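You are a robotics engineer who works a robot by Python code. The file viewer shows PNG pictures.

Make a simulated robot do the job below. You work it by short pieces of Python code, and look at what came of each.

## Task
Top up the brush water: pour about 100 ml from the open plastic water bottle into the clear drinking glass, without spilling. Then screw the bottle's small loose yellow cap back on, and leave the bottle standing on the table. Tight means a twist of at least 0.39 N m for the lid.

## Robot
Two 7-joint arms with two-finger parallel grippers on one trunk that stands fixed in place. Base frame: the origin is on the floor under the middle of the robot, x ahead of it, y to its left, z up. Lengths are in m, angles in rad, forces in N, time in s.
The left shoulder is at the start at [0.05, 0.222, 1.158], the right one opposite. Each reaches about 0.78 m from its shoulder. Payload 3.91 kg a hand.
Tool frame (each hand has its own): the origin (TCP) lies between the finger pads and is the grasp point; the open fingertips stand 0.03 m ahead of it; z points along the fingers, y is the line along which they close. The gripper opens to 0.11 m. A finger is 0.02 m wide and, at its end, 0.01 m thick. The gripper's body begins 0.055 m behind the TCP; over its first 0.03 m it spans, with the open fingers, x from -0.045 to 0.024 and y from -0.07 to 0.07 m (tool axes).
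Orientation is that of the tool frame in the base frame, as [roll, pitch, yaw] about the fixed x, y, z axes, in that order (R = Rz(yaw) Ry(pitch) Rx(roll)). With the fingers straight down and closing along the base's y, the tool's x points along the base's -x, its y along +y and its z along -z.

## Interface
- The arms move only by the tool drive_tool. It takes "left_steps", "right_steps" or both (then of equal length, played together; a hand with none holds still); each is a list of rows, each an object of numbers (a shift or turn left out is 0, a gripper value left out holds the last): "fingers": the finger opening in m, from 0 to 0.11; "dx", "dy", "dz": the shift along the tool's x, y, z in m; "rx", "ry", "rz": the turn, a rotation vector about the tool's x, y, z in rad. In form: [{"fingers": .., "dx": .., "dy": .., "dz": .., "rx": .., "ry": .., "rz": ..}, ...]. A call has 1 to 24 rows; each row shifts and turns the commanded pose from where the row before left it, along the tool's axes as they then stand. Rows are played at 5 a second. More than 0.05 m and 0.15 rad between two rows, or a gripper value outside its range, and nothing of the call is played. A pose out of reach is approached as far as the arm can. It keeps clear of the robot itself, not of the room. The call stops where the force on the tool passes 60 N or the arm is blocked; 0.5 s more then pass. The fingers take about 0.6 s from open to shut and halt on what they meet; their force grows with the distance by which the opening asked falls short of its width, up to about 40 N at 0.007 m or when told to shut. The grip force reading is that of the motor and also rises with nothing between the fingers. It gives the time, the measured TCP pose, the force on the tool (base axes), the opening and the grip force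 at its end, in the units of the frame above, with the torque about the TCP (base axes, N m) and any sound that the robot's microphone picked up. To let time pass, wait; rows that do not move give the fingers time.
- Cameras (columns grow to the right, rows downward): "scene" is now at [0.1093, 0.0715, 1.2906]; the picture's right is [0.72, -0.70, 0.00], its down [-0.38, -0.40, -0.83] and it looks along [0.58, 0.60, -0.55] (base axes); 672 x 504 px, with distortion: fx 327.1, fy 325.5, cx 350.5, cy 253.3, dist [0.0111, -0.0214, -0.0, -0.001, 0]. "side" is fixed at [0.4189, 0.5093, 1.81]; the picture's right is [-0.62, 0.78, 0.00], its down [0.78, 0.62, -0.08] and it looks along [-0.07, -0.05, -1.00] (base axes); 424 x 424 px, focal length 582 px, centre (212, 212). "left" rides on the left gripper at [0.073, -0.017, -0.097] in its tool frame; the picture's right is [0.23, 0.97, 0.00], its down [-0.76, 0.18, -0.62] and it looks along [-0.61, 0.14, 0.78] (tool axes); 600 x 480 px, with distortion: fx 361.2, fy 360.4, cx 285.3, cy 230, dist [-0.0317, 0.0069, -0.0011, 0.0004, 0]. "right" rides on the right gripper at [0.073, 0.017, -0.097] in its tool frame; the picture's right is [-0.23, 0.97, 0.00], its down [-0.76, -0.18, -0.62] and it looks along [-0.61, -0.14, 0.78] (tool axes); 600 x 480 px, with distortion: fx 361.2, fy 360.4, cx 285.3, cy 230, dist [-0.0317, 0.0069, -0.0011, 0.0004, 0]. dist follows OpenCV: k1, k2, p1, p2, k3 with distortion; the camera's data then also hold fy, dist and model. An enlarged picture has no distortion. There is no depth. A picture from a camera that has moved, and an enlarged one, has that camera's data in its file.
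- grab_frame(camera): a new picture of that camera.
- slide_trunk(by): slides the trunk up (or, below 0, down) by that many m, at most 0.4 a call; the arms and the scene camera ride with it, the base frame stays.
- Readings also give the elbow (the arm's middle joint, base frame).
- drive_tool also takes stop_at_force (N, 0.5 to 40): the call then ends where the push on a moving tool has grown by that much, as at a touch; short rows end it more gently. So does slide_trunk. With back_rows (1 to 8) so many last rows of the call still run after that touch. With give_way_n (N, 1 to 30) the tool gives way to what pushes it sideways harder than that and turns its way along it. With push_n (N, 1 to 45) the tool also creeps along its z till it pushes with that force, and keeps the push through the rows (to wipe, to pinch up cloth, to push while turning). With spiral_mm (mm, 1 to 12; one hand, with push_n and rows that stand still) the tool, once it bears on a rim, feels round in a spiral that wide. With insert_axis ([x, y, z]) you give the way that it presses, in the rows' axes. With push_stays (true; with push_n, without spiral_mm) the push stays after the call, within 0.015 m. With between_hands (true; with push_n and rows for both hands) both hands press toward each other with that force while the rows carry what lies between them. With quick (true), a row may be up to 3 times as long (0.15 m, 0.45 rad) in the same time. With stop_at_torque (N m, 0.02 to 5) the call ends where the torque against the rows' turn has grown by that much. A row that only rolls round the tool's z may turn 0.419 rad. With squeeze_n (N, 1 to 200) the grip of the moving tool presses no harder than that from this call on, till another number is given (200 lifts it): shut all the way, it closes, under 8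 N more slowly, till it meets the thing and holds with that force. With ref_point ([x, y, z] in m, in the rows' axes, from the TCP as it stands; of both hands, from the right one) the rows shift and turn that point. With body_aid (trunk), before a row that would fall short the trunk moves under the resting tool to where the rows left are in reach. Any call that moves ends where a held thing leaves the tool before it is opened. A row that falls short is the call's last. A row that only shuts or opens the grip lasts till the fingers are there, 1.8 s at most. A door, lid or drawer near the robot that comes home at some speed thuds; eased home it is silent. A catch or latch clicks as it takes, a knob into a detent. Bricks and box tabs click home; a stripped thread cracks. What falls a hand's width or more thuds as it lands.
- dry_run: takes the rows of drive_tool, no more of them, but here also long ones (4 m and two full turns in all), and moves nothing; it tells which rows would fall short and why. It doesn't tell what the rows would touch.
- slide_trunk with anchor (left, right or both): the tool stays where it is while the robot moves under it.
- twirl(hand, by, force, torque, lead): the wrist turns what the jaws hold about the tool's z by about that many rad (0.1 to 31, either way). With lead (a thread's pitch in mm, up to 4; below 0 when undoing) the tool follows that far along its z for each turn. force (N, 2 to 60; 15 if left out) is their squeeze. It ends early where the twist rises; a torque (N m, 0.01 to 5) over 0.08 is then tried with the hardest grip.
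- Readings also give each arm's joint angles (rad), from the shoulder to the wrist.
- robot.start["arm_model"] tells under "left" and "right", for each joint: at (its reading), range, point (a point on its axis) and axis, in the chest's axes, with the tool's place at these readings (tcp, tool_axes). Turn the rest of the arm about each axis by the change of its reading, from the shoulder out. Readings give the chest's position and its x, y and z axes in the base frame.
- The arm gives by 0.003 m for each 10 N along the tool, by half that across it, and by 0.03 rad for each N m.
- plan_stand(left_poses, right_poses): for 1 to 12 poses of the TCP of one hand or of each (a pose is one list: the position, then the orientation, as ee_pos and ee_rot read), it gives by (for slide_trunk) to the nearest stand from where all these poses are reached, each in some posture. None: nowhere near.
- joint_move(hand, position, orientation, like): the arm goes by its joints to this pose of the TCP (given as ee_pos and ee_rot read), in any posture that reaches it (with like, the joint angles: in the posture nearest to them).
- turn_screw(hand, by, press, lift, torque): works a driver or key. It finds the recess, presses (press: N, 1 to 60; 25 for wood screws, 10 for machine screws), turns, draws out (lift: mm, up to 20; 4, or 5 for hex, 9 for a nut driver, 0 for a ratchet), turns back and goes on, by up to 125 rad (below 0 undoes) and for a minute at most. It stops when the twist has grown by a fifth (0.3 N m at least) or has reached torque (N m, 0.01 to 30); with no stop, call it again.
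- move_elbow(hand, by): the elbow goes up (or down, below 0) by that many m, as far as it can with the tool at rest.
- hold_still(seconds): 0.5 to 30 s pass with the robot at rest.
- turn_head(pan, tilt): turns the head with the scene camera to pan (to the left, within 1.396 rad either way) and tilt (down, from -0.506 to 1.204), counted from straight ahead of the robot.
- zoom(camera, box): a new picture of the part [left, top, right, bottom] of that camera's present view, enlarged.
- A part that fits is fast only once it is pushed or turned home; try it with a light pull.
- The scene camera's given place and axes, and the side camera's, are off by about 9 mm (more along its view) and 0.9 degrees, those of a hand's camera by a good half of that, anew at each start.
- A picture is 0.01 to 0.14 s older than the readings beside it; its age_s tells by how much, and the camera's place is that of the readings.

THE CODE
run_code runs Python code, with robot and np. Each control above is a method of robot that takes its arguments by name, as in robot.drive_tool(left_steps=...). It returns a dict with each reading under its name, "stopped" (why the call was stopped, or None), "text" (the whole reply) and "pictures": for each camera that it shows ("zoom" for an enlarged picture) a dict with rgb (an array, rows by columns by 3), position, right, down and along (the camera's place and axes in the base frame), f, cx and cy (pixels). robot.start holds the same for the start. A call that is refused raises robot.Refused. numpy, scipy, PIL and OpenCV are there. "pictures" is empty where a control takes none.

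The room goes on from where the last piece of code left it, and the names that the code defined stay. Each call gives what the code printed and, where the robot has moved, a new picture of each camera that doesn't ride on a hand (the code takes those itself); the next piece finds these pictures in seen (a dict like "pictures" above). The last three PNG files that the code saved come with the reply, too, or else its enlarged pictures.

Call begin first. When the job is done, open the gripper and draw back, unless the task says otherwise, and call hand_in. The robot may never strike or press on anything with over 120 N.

Request:
begin()

```text
The code runs in /workdir/runs/start0.
t: 0.0
left_ee_pos: [0.2544, 0.314, 1.1713]
left_ee_rot: [3.141, 0.0, -3.14]
left_wrist_force: [-0.1, 0.5, -0.4]
left_wrist_torque: [0.0, -0.03, -0.01]
left_grip_width: 0.11
left_grip_force: 0.1
left_joint angles: [0.312, 2.089, 0.26, 2.199, -0.813, 1.707, -2.475]
left_elbow: [0.0229, 0.4796, 1.3068]
right_ee_pos: [0.3358, 0.0618, 1.1809]
right_ee_rot: [3.141, 0.001, 3.141]
right_wrist_force: [-1.0, -0.3, 0.5]
right_wrist_torque: [0.0, 0.03, 0.01]
right_grip_width: 0.1099
right_grip_force: 0.1
right_joint angles: [2.087, 0.056, -1.429, 1.506, -1.059, 1.752, -1.607]
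right_elbow: [0.3074, -0.2188, 1.3074]
trunk travel left (down, up): [-0.4, 0.082]
chest position: [-0.0004, 0.0008, 1.1579]
chest axes: [[1.0, 0.0, 0.0], [0.0, 1.0, 0.0], [0.0, 0.0, 1.0]]
head pan, tilt: [0.801, 0.585]
at 0 s; pictures: scene, side
```

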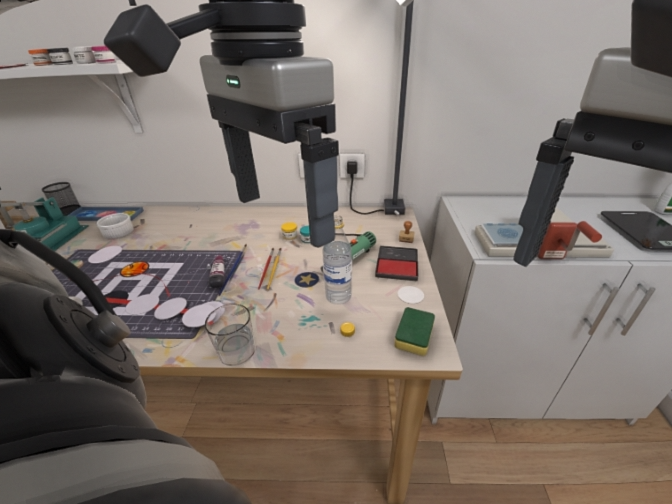

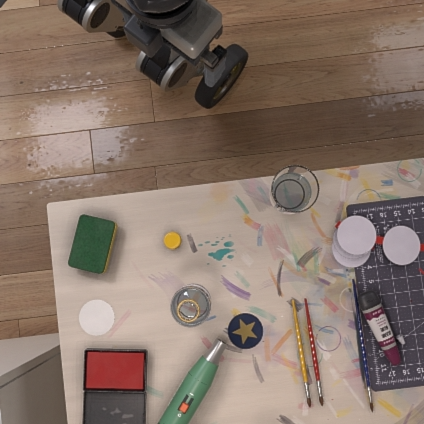

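```python
import json
print(robot.start.keys())
for k,v in robot.start.items():
    if k not in('pictures','text'): print(k,v)
for c,p in robot.start['pictures'].items():
    print(c,{k:v for k,v in p.items() if k!='rgb'})
z1=robot.zoom(camera='scene',box=[190,180,440,380])
z2=robot.zoom(camera='side',box=[140,150,340,350])
print(z1['text']);print({k:v for k,v in z1['pictures']['zoom'].items() if k!='rgb'}, z1['pictures']['zoom']['rgb'].shape)
print(z2['text'])
```

```text
dict_keys(['stopped', 'text', 't', 'left_ee_pos', 'left_ee_rot', 'left_wrist_force', 'left_wrist_torque', 'left_grip_width', 'left_grip_force', 'left_joint angles', 'left_elbow', 'right_ee_pos', 'right_ee_rot', 'right_wrist_force', 'right_wrist_torque', 'right_grip_width', 'right_grip_force', 'right_joint angles', 'right_elbow', 'trunk travel left (down, up)', 'chest position', 'chest axes', 'head pan, tilt', 'pictures', 'arm_model'])
stopped None
t 0.0
left_ee_pos [0.2544, 0.314, 1.1713]
left_ee_rot [3.141, 0.0, -3.14]
left_wrist_force [-0.1, 0.5, -0.4]
left_wrist_torque [0.0, -0.03, -0.01]
left_grip_width 0.11
left_grip_force 0.1
left_joint angles [0.312, 2.089, 0.26, 2.199, -0.813, 1.707, -2.475]
left_elbow [0.0229, 0.4796, 1.3068]
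right_ee_pos [0.3358, 0.0618, 1.1809]
right_ee_rot [3.141, 0.001, 3.141]
right_wrist_force [-1.0, -0.3, 0.5]
right_wrist_torque [0.0, 0.03, 0.01]
right_grip_width 0.1099
right_grip_force 0.1
right_joint angles [2.087, 0.056, -1.429, 1.506, -1.059, 1.752, -1.607]
right_elbow [0.3074, -0.2188, 1.3074]
trunk travel left (down, up) [-0.4, 0.082]
chest position [-0.0004, 0.0008, 1.1579]
chest axes [[1.0, 0.0, 0.0], [0.0, 1.0, 0.0], [0.0, 0.0, 1.0]]
head pan, tilt [0.801, 0.585]
arm_model {'left': {'at': [0.31189, 2.08864, 0.26023, 2.19877, -0.81367, 1.70623, -2.474], 'range': [[-1.15192, 2.96706], [-0.40143, 2.56563], [-2.56563, 2.56563], [0.03491, 2.51327], [-2.86234, 2.86234], [-2.00713, 2.00713], [-3.00197, 3.00197]], 'point': [[0.05, 0.1578, 0.0], [0.05, 0.2222, 0.0], [0.0364, 0.2998, 0.0421], [0.0218, 0.4783, 0.1504], [0.101, 0.4343, 0.1765], [0.2534, 0.3141, 0.203], [0.2534, 0.3141, 0.148]], 'axis': [[0.0, -1.0, 0.0], [0.9518, 0.0, 0.3069], [0.1519, -0.8689, -0.4712], [0.5026, 0.4784, -0.7201], [-0.778, 0.6135, -0.1354], [0.6192, 0.7852, 0.0], [-0.0002, 0.0002, 1.0]], 'slides': [False, False, False, False, False, False, False], 'tcp': [0.2535, 0.3141, 0.013], 'tool_axes': [[-1.0, 0.0003, -0.0002], [0.0003, 1.0, -0.0002], [0.0002, -0.0002, -1.0]]}, 'right': {'at': [2.08654, 0.05637, -1.42942, 1.50552, -1.05907, 1.75301, -1.6071], 'range': [[-1.15192, 2.96706], [-0.40143, 2.56563], [-2.56563, 2.56563], [0.03491, 2.51327], [-2.86234, 2.86234], [-2.00713, 2.00713], [-3.00197, 3.00197]], 'point': [[0.05, -0.1578, 0.0], [0.05, -0.2222, 0.0], [0.1275, -0.2273, 0.044], [0.308, -0.2192, 0.1496], [0.3287, -0.1311, 0.176], [0.3357, 0.0614, 0.2116], [0.3357, 0.0614, 0.1566]], 'axis': [[0.0, -1.0, 0.0], [0.4932, 0.0, -0.8699], [0.8685, -0.0563, 0.4925], [-0.4952, -0.1407, 0.8573], [0.0356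, 0.9827, 0.1819], [-0.9993, 0.0362, -0.0001], [0.0001, 0.0007, -1.0]], 'slides': [False, False, False, False, False, False, False], 'tcp': [0.3357, 0.0615, 0.0216], 'tool_axes': [[-1.0, -0.0001, -0.0001], [-0.0001, 1.0, 0.0007], [0.0001, 0.0007, -1.0]]}}
scene {'position': array([0.1093, 0.0715, 1.2906]), 'right': array([ 0.7182, -0.6958,  0.    ]), 'down': array([-0.3841, -0.3965, -0.8338]), 'along': array([ 0.5802,  0.5989, -0.552 ]), 'f': 327.1, 'cx': 350.5, 'cy': 253.3, 'fy': 325.5, 'dist': array([ 0.0111, -0.0214, -0.    , -0.001 ,  0.    ]), 'model': 'radial', 'age_s': 0.095}
right {'position': array([0.2641, 0.0778, 1.2753]), 'right': array([0.2265, 0.974 , 0.0021]), 'down': array([ 0.762 , -0.1785,  0.6225]), 'along': array([ 0.6067, -0.1395, -0.7826]), 'f': 361.2, 'cx': 285.3, 'cy': 230.0, 'fy': 360.4, 'dist': array([-0.0317,  0.0069, -0.0011,  0.0004,  0.    ]), 'model': 'radial', 'age_s': 0.079}
left {'position': array([0.1813, 0.2977, 1.2688]), 'right': array([-2.259e-01,  9.742e-01,  9.000e-04]), 'down': array([0.7617, 0.176 , 0.6236]), 'along': array([ 0.6073,  0.1415, -0.7818]), 'f': 361.2, 'cx': 285.3, 'cy': 230.0, 'fy': 360.4, 'dist': array([-0.0317,  0.0069, -0.0011,  0.0004,  0.    ]), 'model': 'radial', 'age_s': 0.085}
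side {'position': array([0.4189, 0.5093, 1.81  ]), 'right': array([-0.6249,  0.7807,  0.    ]), 'down': array([ 0.778 ,  0.6227, -0.0834]), 'along': array([-0.0651, -0.0521, -0.9965]), 'f': 582.5, 'cx': 212.0, 'cy': 212.0, 'age_s': 0.094}
2.52 times; it has an f, cx and cy of its own
{'position': array([0.1093, 0.0715, 1.2906]), 'right': array([ 0.7182, -0.6958,  0.    ]), 'down': array([-0.3841, -0.3965, -0.8338]), 'along': array([ 0.5802,  0.5989, -0.552 ]), 'f': 823.5, 'cx': 424.7, 'cy': 185.3, 'age_s': 0.095} (506, 672, 3)
2.12 times; it has an f, cx and cy of its own
at 0 s; pictures: 002_zoom.png, 003_zoom.png
```

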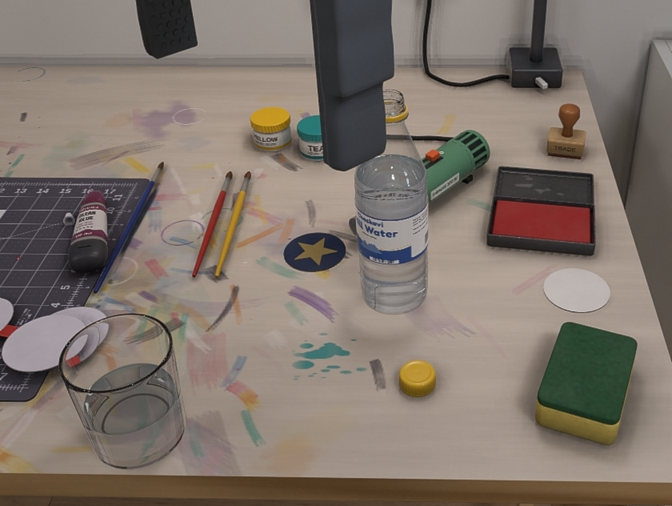

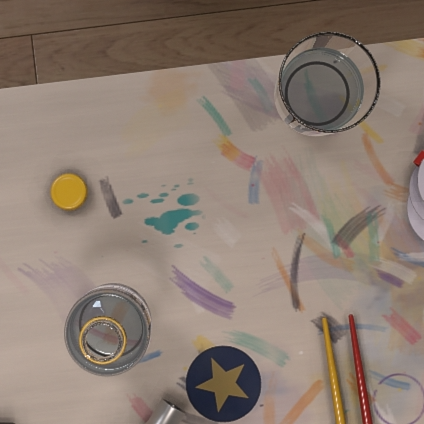

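```python
import cv2
from PIL import Image, ImageDraw
from scipy.spatial.transform import Rotation as Rot
np.set_printoptions(precision=4,suppress=True)
def ray(p,u,v):
    if 'dist' in p and p.get('dist') is not None:
        K=np.array([[p['f'],0,p['cx']],[0,p.get('fy',p['f']),p['cy']],[0,0,1]])
        x,y=cv2.undistortPoints(np.array([[[u,v]]],float),K,np.array(p['dist'],float))[0,0]
    else:
        x=(u-p['cx'])/p['f'];y=(v-p['cy'])/p['f']
    d=x*np.array(p['right'])+y*np.array(p['down'])+np.array(p['along'])
    return np.array(p['position']),d/np.linalg.norm(d)
def onz(p,u,v,z):
    o,d=ray(p,u,v);return o+d*(z-o[2])/d[2]
def tri(*obs):
    A=np.zeros((3,3));b=np.zeros(3);rs=[]
    for p,u,v in obs:
        o,d=ray(p,u,v);M=np.eye(3)-np.outer(d,d);A+=M;b+=M@o;rs.append((o,M))
    X=np.linalg.solve(A,b)
    return X,[round(float(np.linalg.norm(M@(X-o))),4) for o,M in rs]
def proj(p,X):
    X=np.atleast_2d(X)-np.array(p['position'])
    c=np.stack([X@np.array(p['right']),X@np.array(p['down']),X@np.array(p['along'])],1)
    K=np.array([[p['f'],0,p['cx']],[0,p.get('fy',p['f']),p['cy']],[0,0,1]])
    d=np.array(p['dist'],float) if p.get('dist') is not None else np.zeros(5)
    return cv2.projectPoints(c,np.zeros(3),np.zeros(3),K,d)[0][:,0]
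def save(p,name):
    Image.fromarray(p['rgb'] if isinstance(p,dict) else p).save(name)
s1=z1['pictures']['zoom'];s2=z2['pictures']['zoom']
print('cap',tri((s1,417.5,372),(s2,68,191)))
print('star',tri((s1,315,251),(s2,223,383)))
print('glass rim',tri((s1,116,352),(s2,329,82)))
print('glass bottom',tri((s1,139,432),(s2,317,96)))
print('bottle ring',tri((s1,391,116),(s2,102,340)))
print('bottle mouth',tri((s1,389,95),(s2,102,342)))
S=robot.start['pictures']
print('corner',tri((S['scene'],462,371),(S['side'],47,203)))
save(S['left'],'l.png');save(S['right'],'r.png')
```

```text
cap (array([0.4388, 0.4282, 0.7822]), [0.0055, 0.0055])
star (array([0.4835, 0.6274, 0.7734]), [0.0067, 0.0067])
glass rim (array([0.2453, 0.5405, 0.8594]), [0.0043, 0.0043])
glass bottom (array([0.2451, 0.5425, 0.7705]), [0.0051, 0.0051])
bottle ring (array([0.5004, 0.5233, 0.9635]), [0.0058, 0.0058])
bottle mouth (array([0.4995, 0.5238, 0.9829]), [0.0056, 0.0056])
corner (array([0.5265, 0.2089, 0.767 ]), [0.0048, 0.0048])
at 0 s; pictures: l.png, r.png
```

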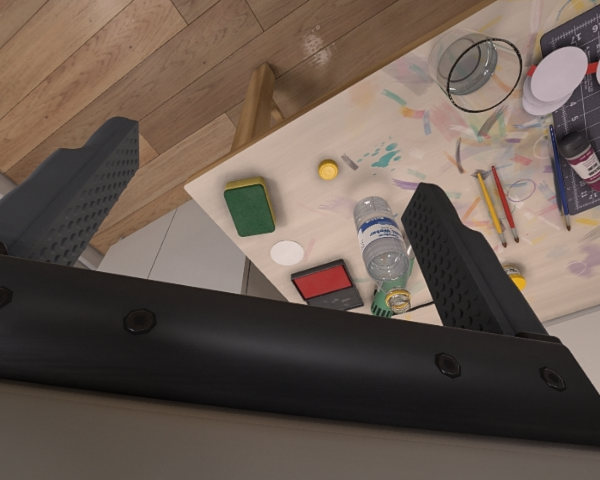

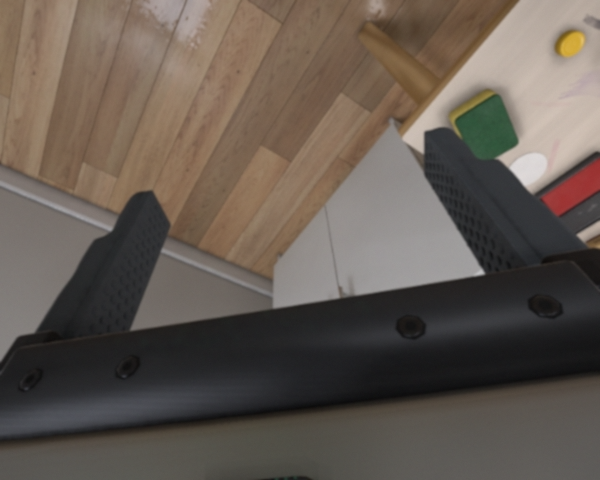

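```python
ST=dict(robot.start)
def upd(r):
    for k,v in r.items():
        if k not in('pictures',): ST[k]=v
    return r
def pose(h,r=None):
    r=r or ST
    return np.array(r[h+'_ee_pos'],float),Rot.from_euler('xyz',r[h+'_ee_rot']).as_matrix()
def rows_path(p0,R0,poses):
    rows=[];p,R=p0,R0
    for q,Q in poses:
        d=R.T@(q-p);w=Rot.from_matrix(R.T@Q).as_rotvec()
        rows.append(dict(dx=float(d[0]),dy=float(d[1]),dz=float(d[2]),rx=float(w[0]),ry=float(w[1]),rz=float(w[2])))
        p,R=q,Q
    return rows
def interp(p0,R0,p1,R1,step=0.03,rstep=0.1,ease=False,n=None):
    w=Rot.from_matrix(R0.T@R1).as_rotvec()
    if n is None:
        n=max(1,int(np.ceil(max(np.linalg.norm(p1-p0)/step,np.linalg.norm(w)/rstep)*(1.5 if ease else 1))))
    out=[]
    for i in range(1,n+1):
        s=i/n
        if ease: s=s*s*(3-2*s)
        out.append((p0+(p1-p0)*s,R0@Rot.from_rotvec(w*s).as_matrix()))
    return out
def brief(r,h):
    print(h,'t',r.get('t'),'pos',r[h+'_ee_pos'],'rot',r[h+'_ee_rot'],'F',r[h+'_wrist_force'],'T',r[h+'_wrist_torque'],'w',r[h+'_grip_width'],'gf',r[h+'_grip_force'],'q',r[h+'_joint angles'],'elbow',r[h+'_elbow'],'chest z',r['chest position'][2],'stopped',r['stopped'])
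def play(h,rows,quiet=False,**kw):
    for i in range(0,len(rows),24):
        r=upd(robot.drive_tool(**{h+'_steps':rows[i:i+24]},**kw))
        if r['stopped']: break
    if not quiet: brief(r,h)
    return r
def goto(h,p1,R1=None,step=0.03,rstep=0.1,ease=False,fingers=None,n=None,**kw):
    p0,R0=pose(h)
    if R1 is None:R1=R0
    rows=rows_path(p0,R0,interp(p0,R0,np.array(p1,float),R1,step,rstep,ease,n))
    if fingers is not None: rows[0]['fingers']=fingers
    return play(h,rows,**kw)
def dry(h,poses):
    p0,R0=pose(h)
    r=robot.dry_run(**{h+'_steps':rows_path(p0,R0,[(np.array(p,float),R) for p,R in poses])});print(r['text']);return r
def Rz(a):return Rot.from_euler('z',a).as_matrix()
def Ry(a):return Rot.from_euler('y',a).as_matrix()
def Rx(a):return Rot.from_euler('x',a).as_matrix()
RD=np.diag([-1.,1,-1])
def Rt(yaw,elev):
    # fingers point along yaw, elev deg below the horizontal (90 = down), camera on top
    return Rz(np.radians(yaw))@Ry(-np.radians(90-elev))@RD
def eul(R):return [float(x) for x in Rot.from_matrix(R).as_euler('xyz')]
def grab(c):
    r=robot.grab_frame(camera=c);return r['pictures'][c]
def zoom(c,box):
    return robot.zoom(camera=c,box=[float(b) for b in box])['pictures']['zoom']
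print(Rt(0,0))
r=upd(robot.turn_head(pan=0.8,tilt=0.0));print(r['text'])
save(grab('scene'),'a.png')
r=upd(robot.turn_head(pan=1.39,tilt=0.6))
save(grab('scene'),'b.png')
r=upd(robot.turn_head(pan=0.0,tilt=0.6))
save(grab('scene'),'c.png')
r=upd(robot.turn_head(pan=0.95,tilt=0.7))
```

```text
[[-0.  0.  1.]
 [ 0.  1.  0.]
 [-1.  0. -0.]]
t: 1.4
left_ee_pos: [0.2543, 0.314, 1.1713]
left_ee_rot: [3.141, 0.0, -3.14]
left_wrist_force: [0.5, 0.8, 0.3]
left_wrist_torque: [-0.02, 0.02, 0.03]
left_grip_width: 0.11
left_grip_force: 0.0
left_joint angles: [0.312, 2.089, 0.26, 2.199, -0.813, 1.707, -2.475]
left_elbow: [0.0229, 0.4796, 1.3068]
right_ee_pos: [0.3358, 0.0618, 1.1809]
right_ee_rot: [3.141, 0.001, 3.141]
right_wrist_force: [-0.1, 0.1, 0.1]
right_wrist_torque: [-0.01, 0.01, -0.01]
right_grip_width: 0.1099
right_grip_force: 0.0
right_joint angles: [2.087, 0.056, -1.429, 1.506, -1.059, 1.752, -1.607]
right_elbow: [0.3074, -0.2188, 1.3074]
trunk travel left (down, up): [-0.4, 0.082]
chest position: [-0.0004, 0.0008, 1.1579]
chest axes: [[1.0, 0.0, 0.0], [0.0, 1.0, 0.0], [0.0, 0.0, 1.0]]
head pan, tilt: [0.798, 0.0]
at 6 s; pictures: scene, side, a.png, b.png, c.png
```

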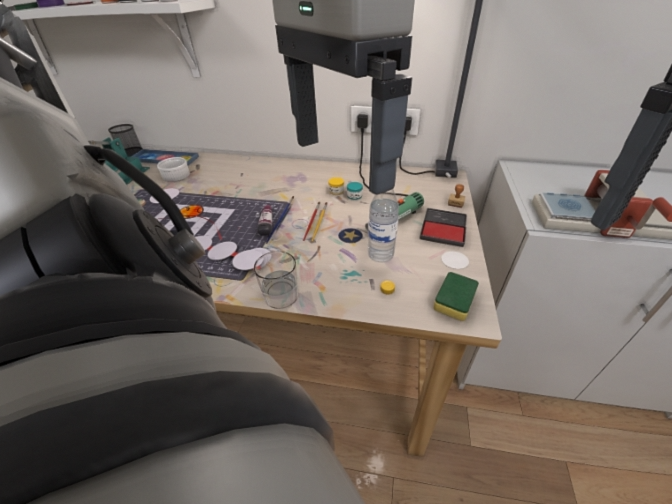

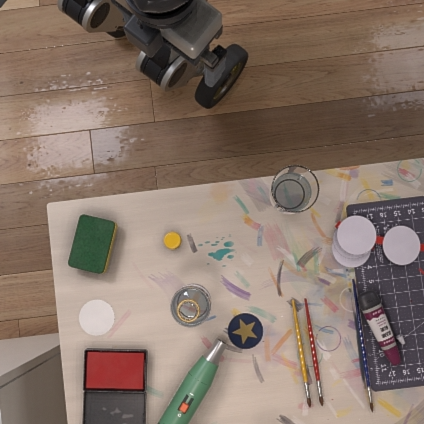

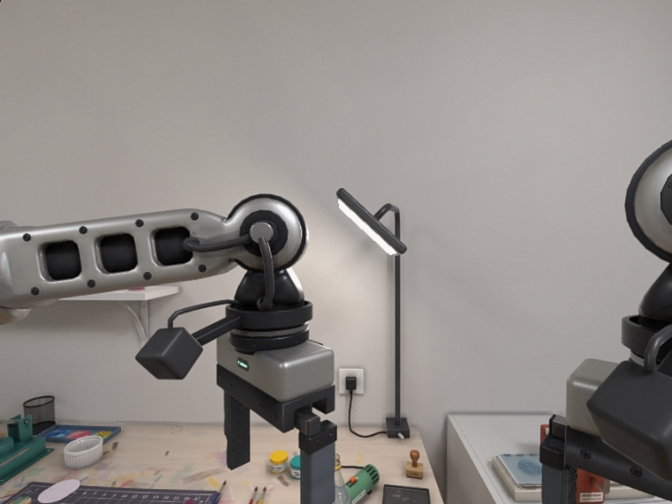

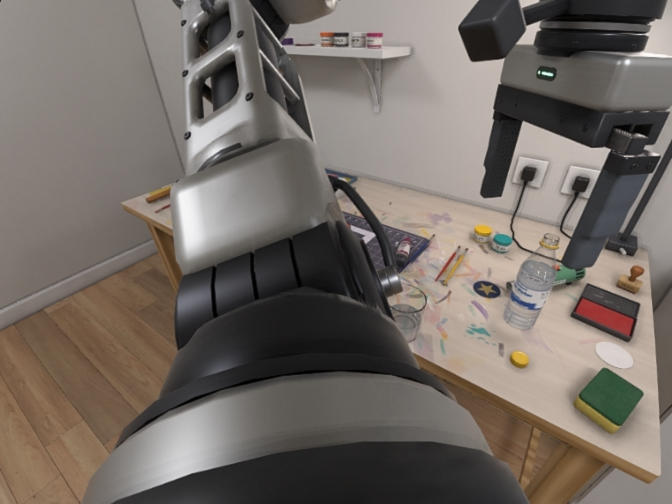

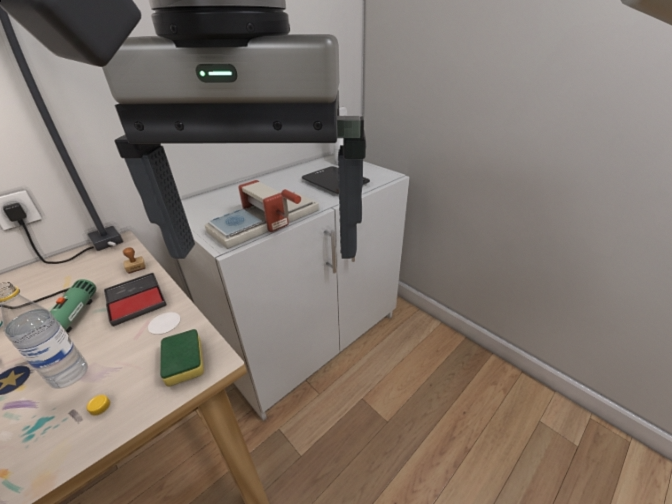

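```python
from scipy.optimize import least_squares
AM=robot.start['arm_model']
def fk(h,q,cz=None,full=False):
    m=AM[h];cz=ST['chest position'][2] if cz is None else cz
    R=np.eye(3);t=np.zeros(3);pts=[]
    for i in range(7):
        a=np.array(m['axis'][i]);a=a/np.linalg.norm(a);p=np.array(m['point'][i])
        pts.append(R@p+t)
        Q=Rot.from_rotvec(a*(q[i]-m['at'][i])).as_matrix()
        t=R@(p-Q@p)+t;R=R@Q
    off=np.array([0,0,cz])
    P=R@np.array(m['tcp'])+t+off;T=R@np.array(m['tool_axes']).T
    return (P,T,np.array(pts)+off) if full else (P,T)
def ik(h,p,R,q0,cz=None,margin=0.03):
    rg=np.array(AM[h]['range'])
    q0=np.clip(q0,rg[:,0]+margin+1e-3,rg[:,1]-margin-1e-3)
    def f(q):
        P,T=fk(h,q,cz);return np.r_[(P-p)*10,Rot.from_matrix(R.T@T).as_rotvec()*2,(q-q0)*0.01]
    s=least_squares(f,q0,bounds=(rg[:,0]+margin,rg[:,1]-margin),max_nfev=60)
    return s.x,np.linalg.norm(s.fun[:6])
def iks(h,p,R,cz=None,n=12,seed=0):
    rng=np.random.default_rng(seed);rg=np.array(AM[h]['range']);out=[]
    for i in range(n):
        q,e=ik(h,np.array(p),R,rng.uniform(rg[:,0],rg[:,1]),cz)
        if e<0.005: out.append(q)
    return out
def Rs(yaw,elev=0,roll=0):
    # fingers along yaw, elev below horizontal, camera on top
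    return Rt(yaw,elev)@Rz(np.pi+np.radians(roll))
print(Rs(0))
for yaw in (20,45,60):
    print('yaw',yaw)
    for q in iks('left',[0.5,0.523,0.87],Rs(yaw),cz=1.158):
        print(q.round(2),fk('left',q,1.158,True)[2][3].round(2))
print('right hold')
for p in ([0.44,0.43,0.86],[0.42,0.38,0.86],[0.5,0.523,0.86]):
  for cz in(1.158,1.05,0.95):
    s=iks('right',p,Rs(58),cz=cz,n=6)
    print(p,cz,[q.round(2) for q in s[:2]])
```

```text
[[ 0.  0.  1.]
 [ 0. -1.  0.]
 [ 1.  0. -0.]]
yaw 20
[ 1.11  1.23 -2.04  1.47  2.26  1.08  2.68] [0.15 0.5  1.1 ]
[ 1.38  0.11  2.42  1.47 -2.83  1.46 -2.41] [0.34 0.27 1.09]
[ 0.86 -0.18  1.7   1.47 -2.3   1.12 -1.88] [0.27 0.19 0.96]
[-0.12  0.84 -0.11  1.47  1.8   0.43  2.24] [0.05 0.44 0.96]
[ 0.61 -0.17  1.38  1.47 -2.12  0.91 -1.7 ] [0.22 0.19 0.92]
[ 0.11  0.14  0.67  1.47 -1.74  0.34 -1.34] [0.1  0.28 0.87]
[-0.09  0.95 -0.25  1.47 -1.28 -0.54 -0.85] [0.05 0.46 0.98]
[ 0.37 -0.09  1.06  1.47  1.19 -0.68  1.6 ] [0.17 0.21 0.88]
[ 0.55  1.25 -1.31  1.47 -1.01 -0.92 -0.59] [0.11 0.5  1.07]
[ 1.01  1.25 -1.9   1.47 -0.91 -1.04 -0.49] [0.14 0.5  1.09]
yaw 45
[ 0.62  1.09 -1.27  1.49  2.55  1.3   2.18] [0.15 0.48 1.03]
[ 1.46 -0.02  2.54  1.49 -2.37  1.16 -2.69] [0.34 0.23 1.11]
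[ 1.   -0.34  1.82  1.49 -2.    0.69 -2.29] [0.29 0.14 1.  ]
[ 0.8  -0.36  1.53  1.49 -1.9   0.5  -2.16] [0.26 0.14 0.96]
[ 0.43 -0.24  0.99  1.49 -1.83  0.13 -1.8 ] [0.18 0.17 0.9 ]
[ 0.06  0.69 -0.21  1.49 -0.99 -0.9  -1.39] [0.08 0.41 0.93]
[ 0.74  1.1  -1.44  1.49 -0.55 -1.33 -0.92] [0.15 0.48 1.05]
[ 0.55  1.07 -1.17  1.49 -0.63 -1.28 -1.  ] [0.14 0.47 1.03]
[ 0.97 -0.34  1.76  1.49  1.16 -0.65  0.88] [0.28 0.14 0.99]
[ 0.7   1.09 -1.38  1.49 -0.56 -1.32 -0.93] [0.15 0.48 1.04]
yaw 60
[ 0.79  0.96 -1.41  1.38  2.75  1.54  2.13] [0.18 0.46 1.03]
[ 1.46 -0.09  2.54  1.38 -1.96  1.   -2.97] [0.34 0.21 1.11]
[ 1.04 -0.37  1.81  1.38 -1.4   0.5  -2.89] [0.29 0.13 1.01]
[ 1.22 -0.3   2.09  1.38 -1.64  0.68 -2.87] [0.32 0.15 1.05]
[ 0.34 -0.12  0.65  1.38 -1.82 -0.44 -1.62] [0.16 0.2  0.88]
[ 0.18  0.39 -0.02  1.38 -1.18 -1.   -1.56] [0.12 0.34 0.89]
[ 0.59  0.92 -1.1   1.38 -0.54 -1.49 -1.13] [0.16 0.45 1.  ]
[ 0.59  0.92 -1.1   1.38 -0.54 -1.49 -1.13] [0.16 0.45 1.  ]
[ 0.67 -0.35  1.23  1.38  2.83 -0.21 -0.44] [0.23 0.14 0.94]
[ 0.79  0.96 -1.42  1.38 -0.39 -1.54 -1.01] [0.18 0.46 1.03]
right hold
[0.44, 0.43, 0.86] 1.158 []
[0.44, 0.43, 0.86] 1.05 []
[0.44, 0.43, 0.86] 0.95 []
[0.42, 0.38, 0.86] 1.158 []
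[0.42, 0.38, 0.86] 1.05 []
[0.42, 0.38, 0.86] 0.95 []
[0.5, 0.523, 0.86] 1.158 []
[0.5, 0.523, 0.86] 1.05 []
[0.5, 0.523, 0.86] 0.95 []
at 6 s; pictures: none, as the robot has not moved
```

```python
VL=[]
def view(h='left'):
    r=robot.grab_frame(camera=h);p=r['pictures'][h];p['ee']=pose(h);p['q']=ST[h+'_joint angles'];return p
VL.append(view())
views=[([0.33,0.42,1.10],Rt(45,90)),([0.42,0.52,1.08],Rt(60,100)),([0.44,0.40,1.08],Rt(90,100)),([0.34,0.52,1.08],Rt(20,100))]
dry('left',views)
for p,R in views:
    goto('left',p,R,ease=True)
    VL.append(view())
save(np.vstack([np.hstack([VL[1]['rgb'],VL[2]['rgb']]),np.hstack([VL[3]['rgb'],VL[4]['rgb']])]),'a.png')
```

```text
every row is in reach
left t 9.0 pos [0.329, 0.4204, 1.0999] rot [3.139, -0.004, -2.361] F [0.5, 0.2, 0.9] T [0.01, 0.04, 0.0] w 0.11 gf 0.0 q [0.148, 2.044, -0.04, 1.925, -1.086, 1.525, -2.066] elbow [0.0491, 0.487, 1.2951] chest z 1.1585 stopped None
left t 10.8 pos [0.4214, 0.5176, 1.0808] rot [-3.137, -0.171, -2.098] F [0.1, 0.0, 0.6] T [-0.01, -0.01, 0.01] w 0.11 gf 0.1 q [-0.583, 2.159, 0.269, 1.131, -0.836, 1.569, -2.33] elbow [0.158, 0.4686, 1.2906] chest z 1.1585 stopped None
left t 12.7 pos [0.4397, 0.402, 1.0799] rot [-3.141, -0.172, -1.57] F [-0.3, -0.5, -0.6] T [-0.03, -0.02, 0.01] w 0.11 gf 0.1 q [-0.468, 2.278, 0.229, 1.499, -0.73, 1.311, -1.518] elbow [0.158, 0.4483, 1.3238] chest z 1.1585 stopped None
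left t 16.8 pos [0.3382, 0.5194, 1.0797] rot [-3.138, -0.175, -2.791] F [0.5, 0.6, 0.3] T [-0.02, 0.02, 0.02] w 0.11 gf 0.0 q [-0.117, 1.937, 0.077, 1.492, -1.148, 1.719, -2.833] elbow [0.0836, 0.5012, 1.2636] chest z 1.1589 stopped None
at 17 s; pictures: scene, side, a.png
```

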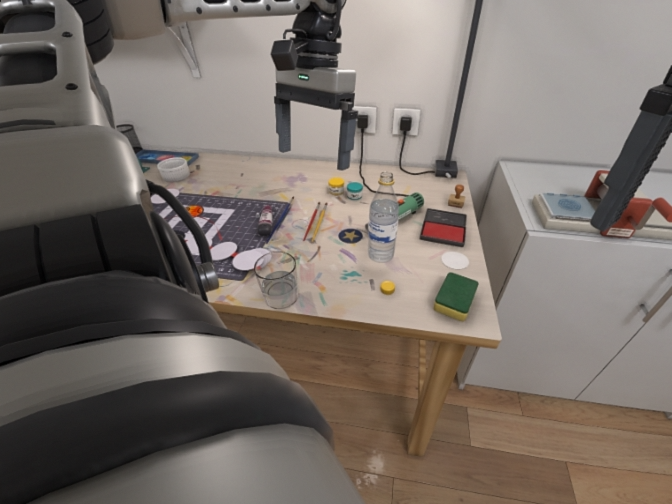

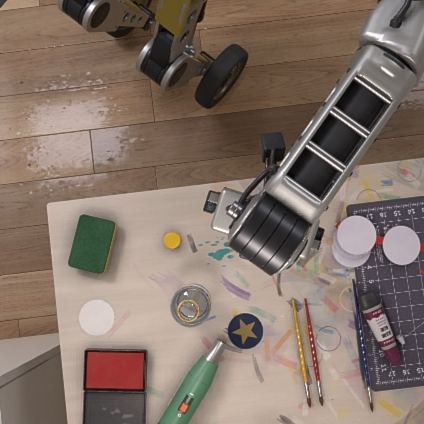

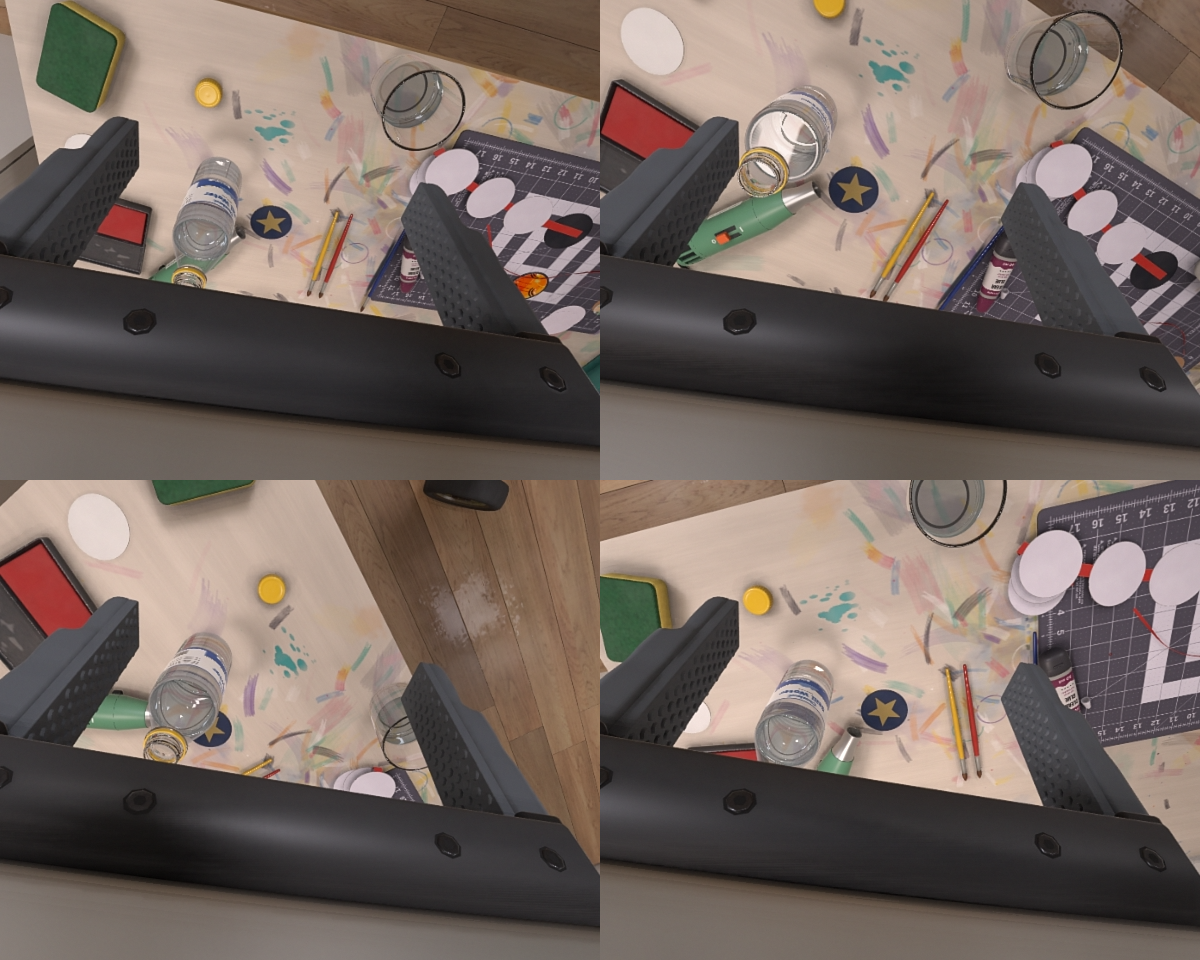

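```python
views=[([0.40,0.55,1.10],Rt(45,75)),([0.36,0.50,1.07],Rt(100,90)),([0.36,0.42,1.07],Rt(140,90)),([0.30,0.40,1.10],Rt(70,90))]
dry('left',views)
for p,R in views:
    goto('left',p,R,ease=True)
    VL.append(view())
save(np.vstack([np.hstack([VL[5]['rgb'],VL[6]['rgb']]),np.hstack([VL[7]['rgb'],VL[8]['rgb']])]),'a.png')
```

```text
every row is in reach
left t 19.3 pos [0.4015, 0.5511, 1.0986] rot [3.136, 0.257, -2.357] F [0.3, -0.8, 0.4] T [0.0, 0.0, -0.04] w 0.11 gf 0.0 q [-0.079, 1.977, 0.068, 1.534, -1.353, 1.389, -2.346] elbow [0.079, 0.4945, 1.2743] chest z 1.1589 stopped None
left t 22.6 pos [0.3597, 0.4999, 1.0696] rot [-3.137, 0.001, -1.396] F [-0.3, -0.6, -0.2] T [-0.03, -0.03, 0.0] w 0.11 gf 0.1 q [-0.009, 2.005, -0.072, 1.648, -1.143, 1.461, -1.356] elbow [0.0694, 0.4913, 1.283] chest z 1.1589 stopped None
left t 25.1 pos [0.3599, 0.4186, 1.0727] rot [3.141, 0.0, -0.693] F [0.0, 0.2, -0.8] T [-0.02, 0.03, -0.01] w 0.11 gf 0.2 q [-0.08, 2.197, -0.04, 1.861, -0.988, 1.292, -0.473] elbow [0.0836, 0.4651, 1.3302] chest z 1.1573 stopped None
left t 29.2 pos [0.3002, 0.4006, 1.0985] rot [-3.139, 0.002, -1.92] F [-0.1, -1.3, 0.2] T [0.01, -0.01, 0.04] w 0.11 gf 0.1 q [0.358, 2.004, -0.152, 2.066, -1.108, 1.571, -1.534] elbow [0.0243, 0.4925, 1.2791] chest z 1.1571 stopped None
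at 29 s; pictures: scene, side, a.png
```

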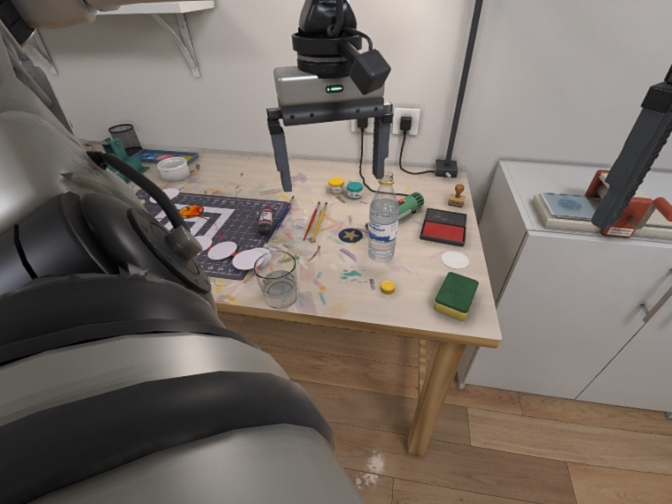

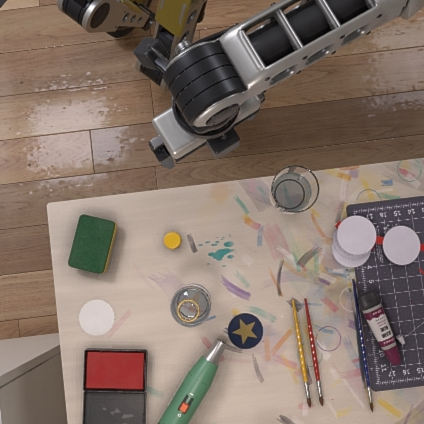

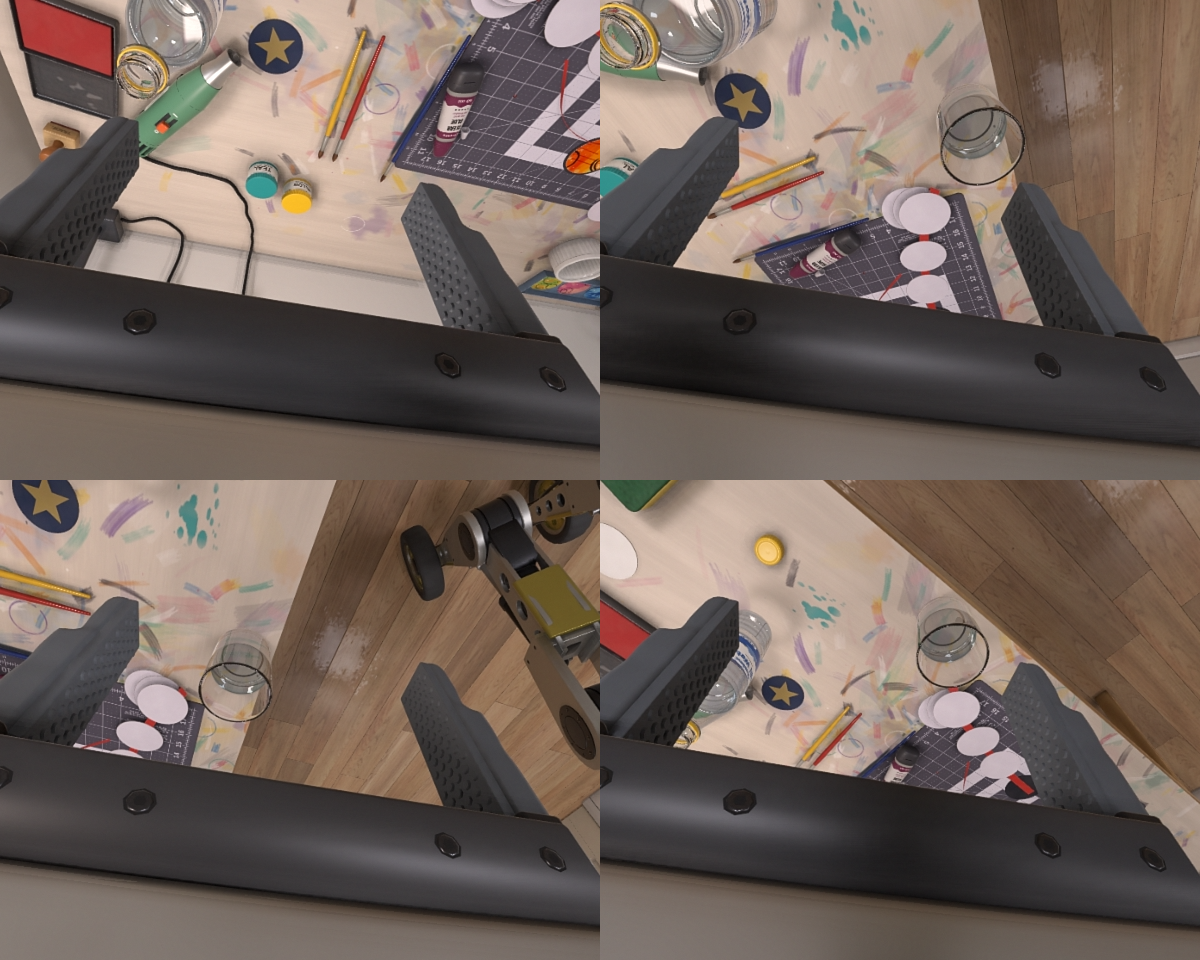

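```python
SCz=zoom('scene',[240,170,500,345]);SDz=zoom('side',[60,150,340,424])
X0,Y0,RES,NX,NY=0.15,0.25,0.0007,800,800
def rect(p,z):
    xs=X0+np.arange(0,NX)*RES;ys=Y0+np.arange(0,NY)*RES
    G=np.stack(np.meshgrid(xs,ys),-1).reshape(-1,2);G=np.c_[G,np.full(len(G),z)]
    X=G-p['position'];c=np.stack([X@p['right'],X@p['down'],X@p['along']],1)
    x=c[:,0]/c[:,2];y=c[:,1]/c[:,2];r2=x*x+y*y
    d=p.get('dist');d=np.zeros(5) if d is None else d
    k=1+d[0]*r2+d[1]*r2*r2
    xd=x*k+2*d[2]*x*y+d[3]*(r2+2*x*x);yd=y*k+d[2]*(r2+2*y*y)+2*d[3]*x*y
    u=(p['f']*xd+p['cx']);v=(p.get('fy',p['f'])*yd+p['cy'])
    u[(c[:,2]<0.02)|(r2>2)]=-10
    return cv2.remap(p['rgb'],u.reshape(NY,NX).astype('f4'),v.reshape(NY,NX).astype('f4'),cv2.INTER_CUBIC)
def hp(im):
    f=im.astype('f4');return cv2.GaussianBlur(f,(0,0),1.2)-cv2.GaussianBlur(f,(0,0),8)
ZT=0.77
ref=rect(SDz,ZT);cams=VL+[SCz]
# marks on the bare table only
def bare(x,y):
    P=np.array([x,y])
    if np.linalg.norm(P-[0.5,0.523])<0.06 or np.linalg.norm(P-[0.245,0.541])<0.065 or np.linalg.norm(P-[0.439,0.428])<0.035: return False
    u,v=proj(S['side'],[x,y,ZT])[0]
    if u<125 or u>335 or v<210-(u-47)*0.11 or v>410: return False
    if 283<u<330 and v>290: return False
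    if 150<u<232 and v>330: return False
    return True
g=cv2.cvtColor(ref,cv2.COLOR_RGB2GRAY)
pts=cv2.goodFeaturesToTrack(cv2.GaussianBlur(g,(0,0),1.2),3000,0.0005,14,blockSize=9)[:,0].astype(int)
pts=[p for p in pts if 60<p[0]<NX-60 and 60<p[1]<NY-60 and bare(X0+p[0]*RES,Y0+p[1]*RES)]
print(len(pts))
H=hp(ref)
def match(c,z=ZT,sr=36,hw=20,thr=0.8):
    im=hp(rect(c,z));out=[]
    for j,(a,b) in enumerate(pts):
        T=H[b-hw:b+hw+1,a-hw:a+hw+1];W=im[b-hw-sr:b+hw+sr+1,a-hw-sr:a+hw+sr+1]
        m=cv2.matchTemplate(W,T,cv2.TM_CCOEFF_NORMED);_,mx,_,(i,k)=cv2.minMaxLoc(m)
        if mx<thr or min(i,k)<1 or max(i,k)>2*sr-1: continue
        di=0.5*(m[k,i-1]-m[k,i+1])/(m[k,i-1]-2*mx+m[k,i+1]);dk=0.5*(m[k-1,i]-m[k+1,i])/(m[k-1,i]-2*mx+m[k+1,i])
        uv=proj(c,[X0+(a+i+di-sr)*RES,Y0+(b+k+dk-sr)*RES,z])[0]
        out.append((j,uv[0],uv[1]))
    return np.array(out)
OBS=[match(c) for c in cams];print([len(o) for o in OBS])
refuv=proj(SDz,np.array([[X0+a*RES,Y0+b*RES,ZT] for a,b in pts]))
def corr(p,x):
    # x: shift (3) and turn (3) in the camera's own axes
    C=np.stack([p['right'],p['down'],p['along']],1);C=Rot.from_matrix(C).as_matrix()
    q=dict(p);q['position']=np.array(p['position'])+C@x[:3];C2=C@Rot.from_rotvec(x[3:6]).as_matrix()
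    q['right'],q['down'],q['along']=C2.T;return q
def pts3(sd,z):
    x=(refuv[:,0]-sd['cx'])/sd['f'];y=(refuv[:,1]-sd['cy'])/sd['f']
    d=x[:,None]*sd['right']+y[:,None]*sd['down']+sd['along'];return sd['position']+d*((z-sd['position'][2])/d[:,2])[:,None]
nV=len(VL)
def res(x,split=False):
    P=pts3(corr(SDz,x[0:6]),x[18]);out=[]
    for i,(c,o) in enumerate(zip(cams,OBS)):
        if len(o)==0: continue
        cc=corr(corr(c,x[6:12]),x[19+6*i:25+6*i]) if i<nV else corr(c,x[12:18])
        out.append((proj(cc,P[o[:,0].astype(int)])-o[:,1:]).ravel())
    if split: return out
    sg=np.r_[[0.009]*3,[0.015]*3,[0.005]*3,[0.008]*3,[0.009]*3,[0.015]*3]
    return np.r_[np.concatenate(out),x[:18]/sg*0.5,x[19:]/np.tile([0.0004]*3+[0.001]*3,nV)*0.5]
x0=np.zeros(19+6*nV);x0[18]=ZT
sol=least_squares(res,x0,loss='soft_l1',f_scale=0.7,x_scale=0.01,max_nfev=60)
x=sol.x;print('side',x[:6],'\nleft',x[6:12],'\nscene',x[12:18],'\nz',x[18]);print(x[19:].reshape(-1,6))
print([round(float(np.median(np.abs(o))),2) for o in res(x,True)])
```

```text
205
[118, 175, 170, 149, 169, 51, 128, 103, 168, 155]
side [-0.0021 -0.0057 -0.0028 -0.0048 -0.004   0.0126] 
left [ 0.0033  0.0042 -0.0012  0.0023 -0.007  -0.0008] 
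scene [ 0.0005  0.0024 -0.0014 -0.0085 -0.0045  0.0048] 
z 0.7616410702645956
[[-0.0001 -0.0005  0.0001  0.0028 -0.001  -0.0021]
 [-0.0001  0.0002 -0.0005 -0.0001  0.0006  0.0004]
 [ 0.0004 -0.0002  0.0004  0.0007  0.0008  0.0008]
 [ 0.0001  0.0003 -0.0001 -0.0008  0.0007 -0.0006]
 [ 0.0003  0.      0.0002 -0.0002  0.0007 -0.0001]
 [ 0.0001 -0.0002  0.0002  0.0002  0.      0.001 ]
 [-0.0005 -0.0003  0.0001  0.0007 -0.0008 -0.0006]
 [ 0.0006  0.0004 -0.0003 -0.0013 -0.0005  0.0031]
 [-0.0007  0.0004 -0.0002 -0.0008 -0.0007 -0.0011]]
[0.1, 0.12, 0.12, 0.11, 0.11, 0.17, 0.13, 0.15, 0.12, 0.19]
at 29 s; pictures: 033_zoom.png, 034_zoom.png
```

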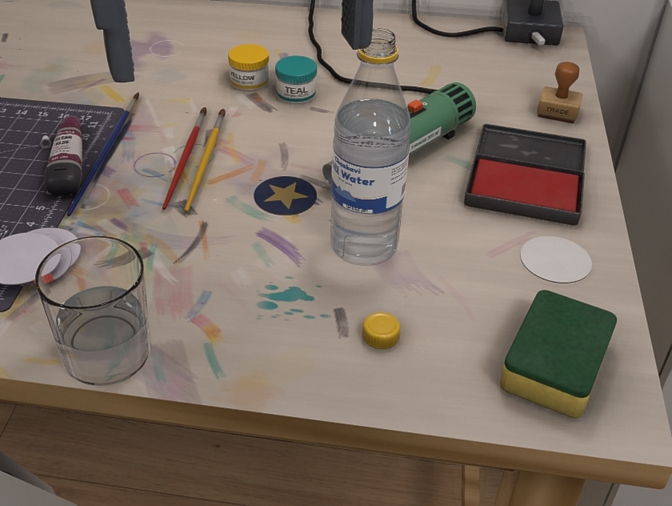

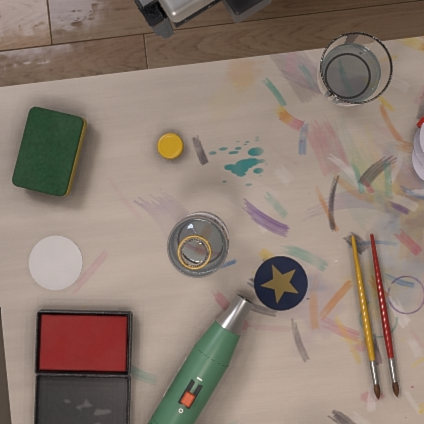

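```python
CAL={'side':x[0:6].copy(),'left':x[6:12].copy(),'scene':x[12:18].copy(),'right':np.zeros(6)};ZT=float(x[18])
def cz_(c,box):
    return corr(zoom(c,box),CAL[c])
def cg_(c):
    return corr(grab(c),CAL[c])
B1=cz_('scene',[315,165,450,267]);G1=cz_('scene',[225,235,335,318]);C1=cz_('scene',[345,255,430,319])
```

```text
at 29 s; pictures: 035_zoom.png, 036_zoom.png, 037_zoom.png
```

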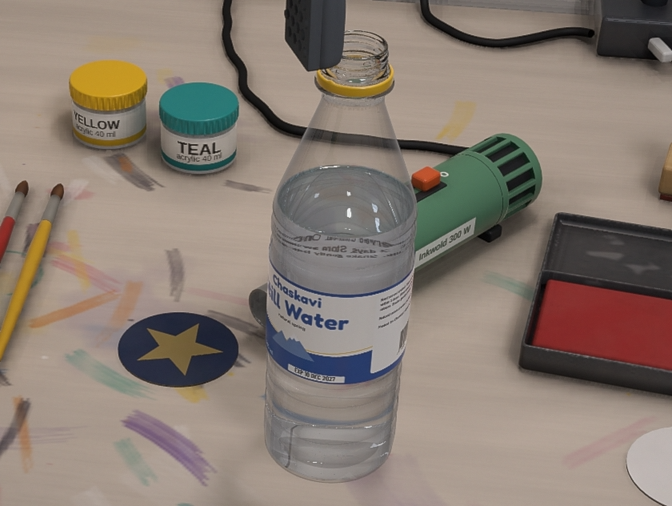

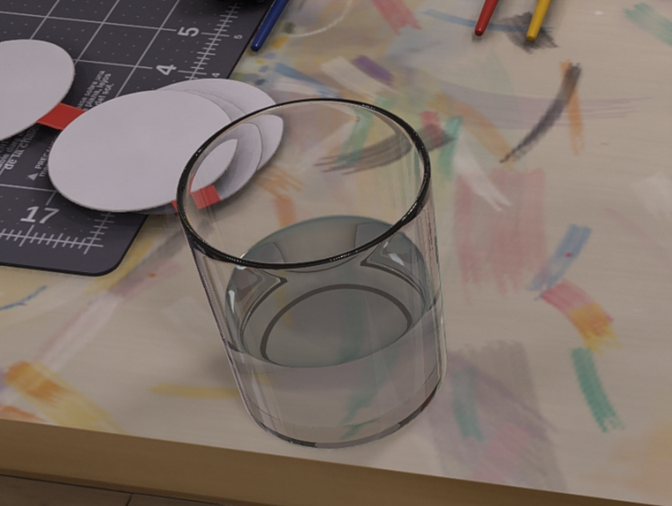

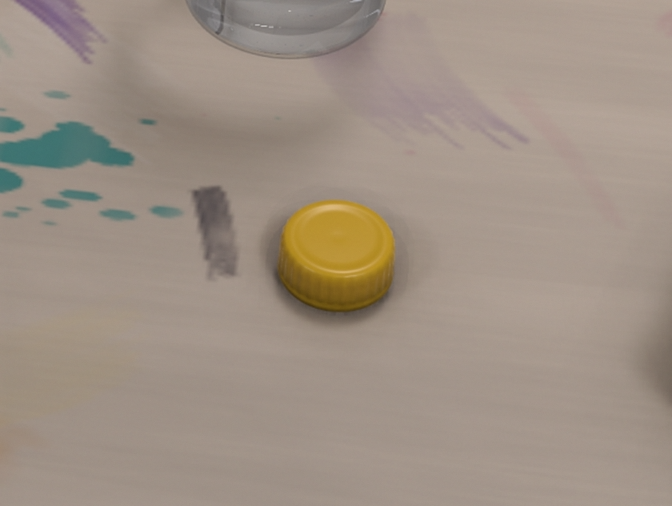

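```python
B2=cz_('side',[156,268,227,339]);G2=cz_('side',[260,155,331,226]);C2=cz_('side',[137,205,208,276])
```

```text
at 29 s; pictures: 038_zoom.png, 039_zoom.png, 040_zoom.png
```

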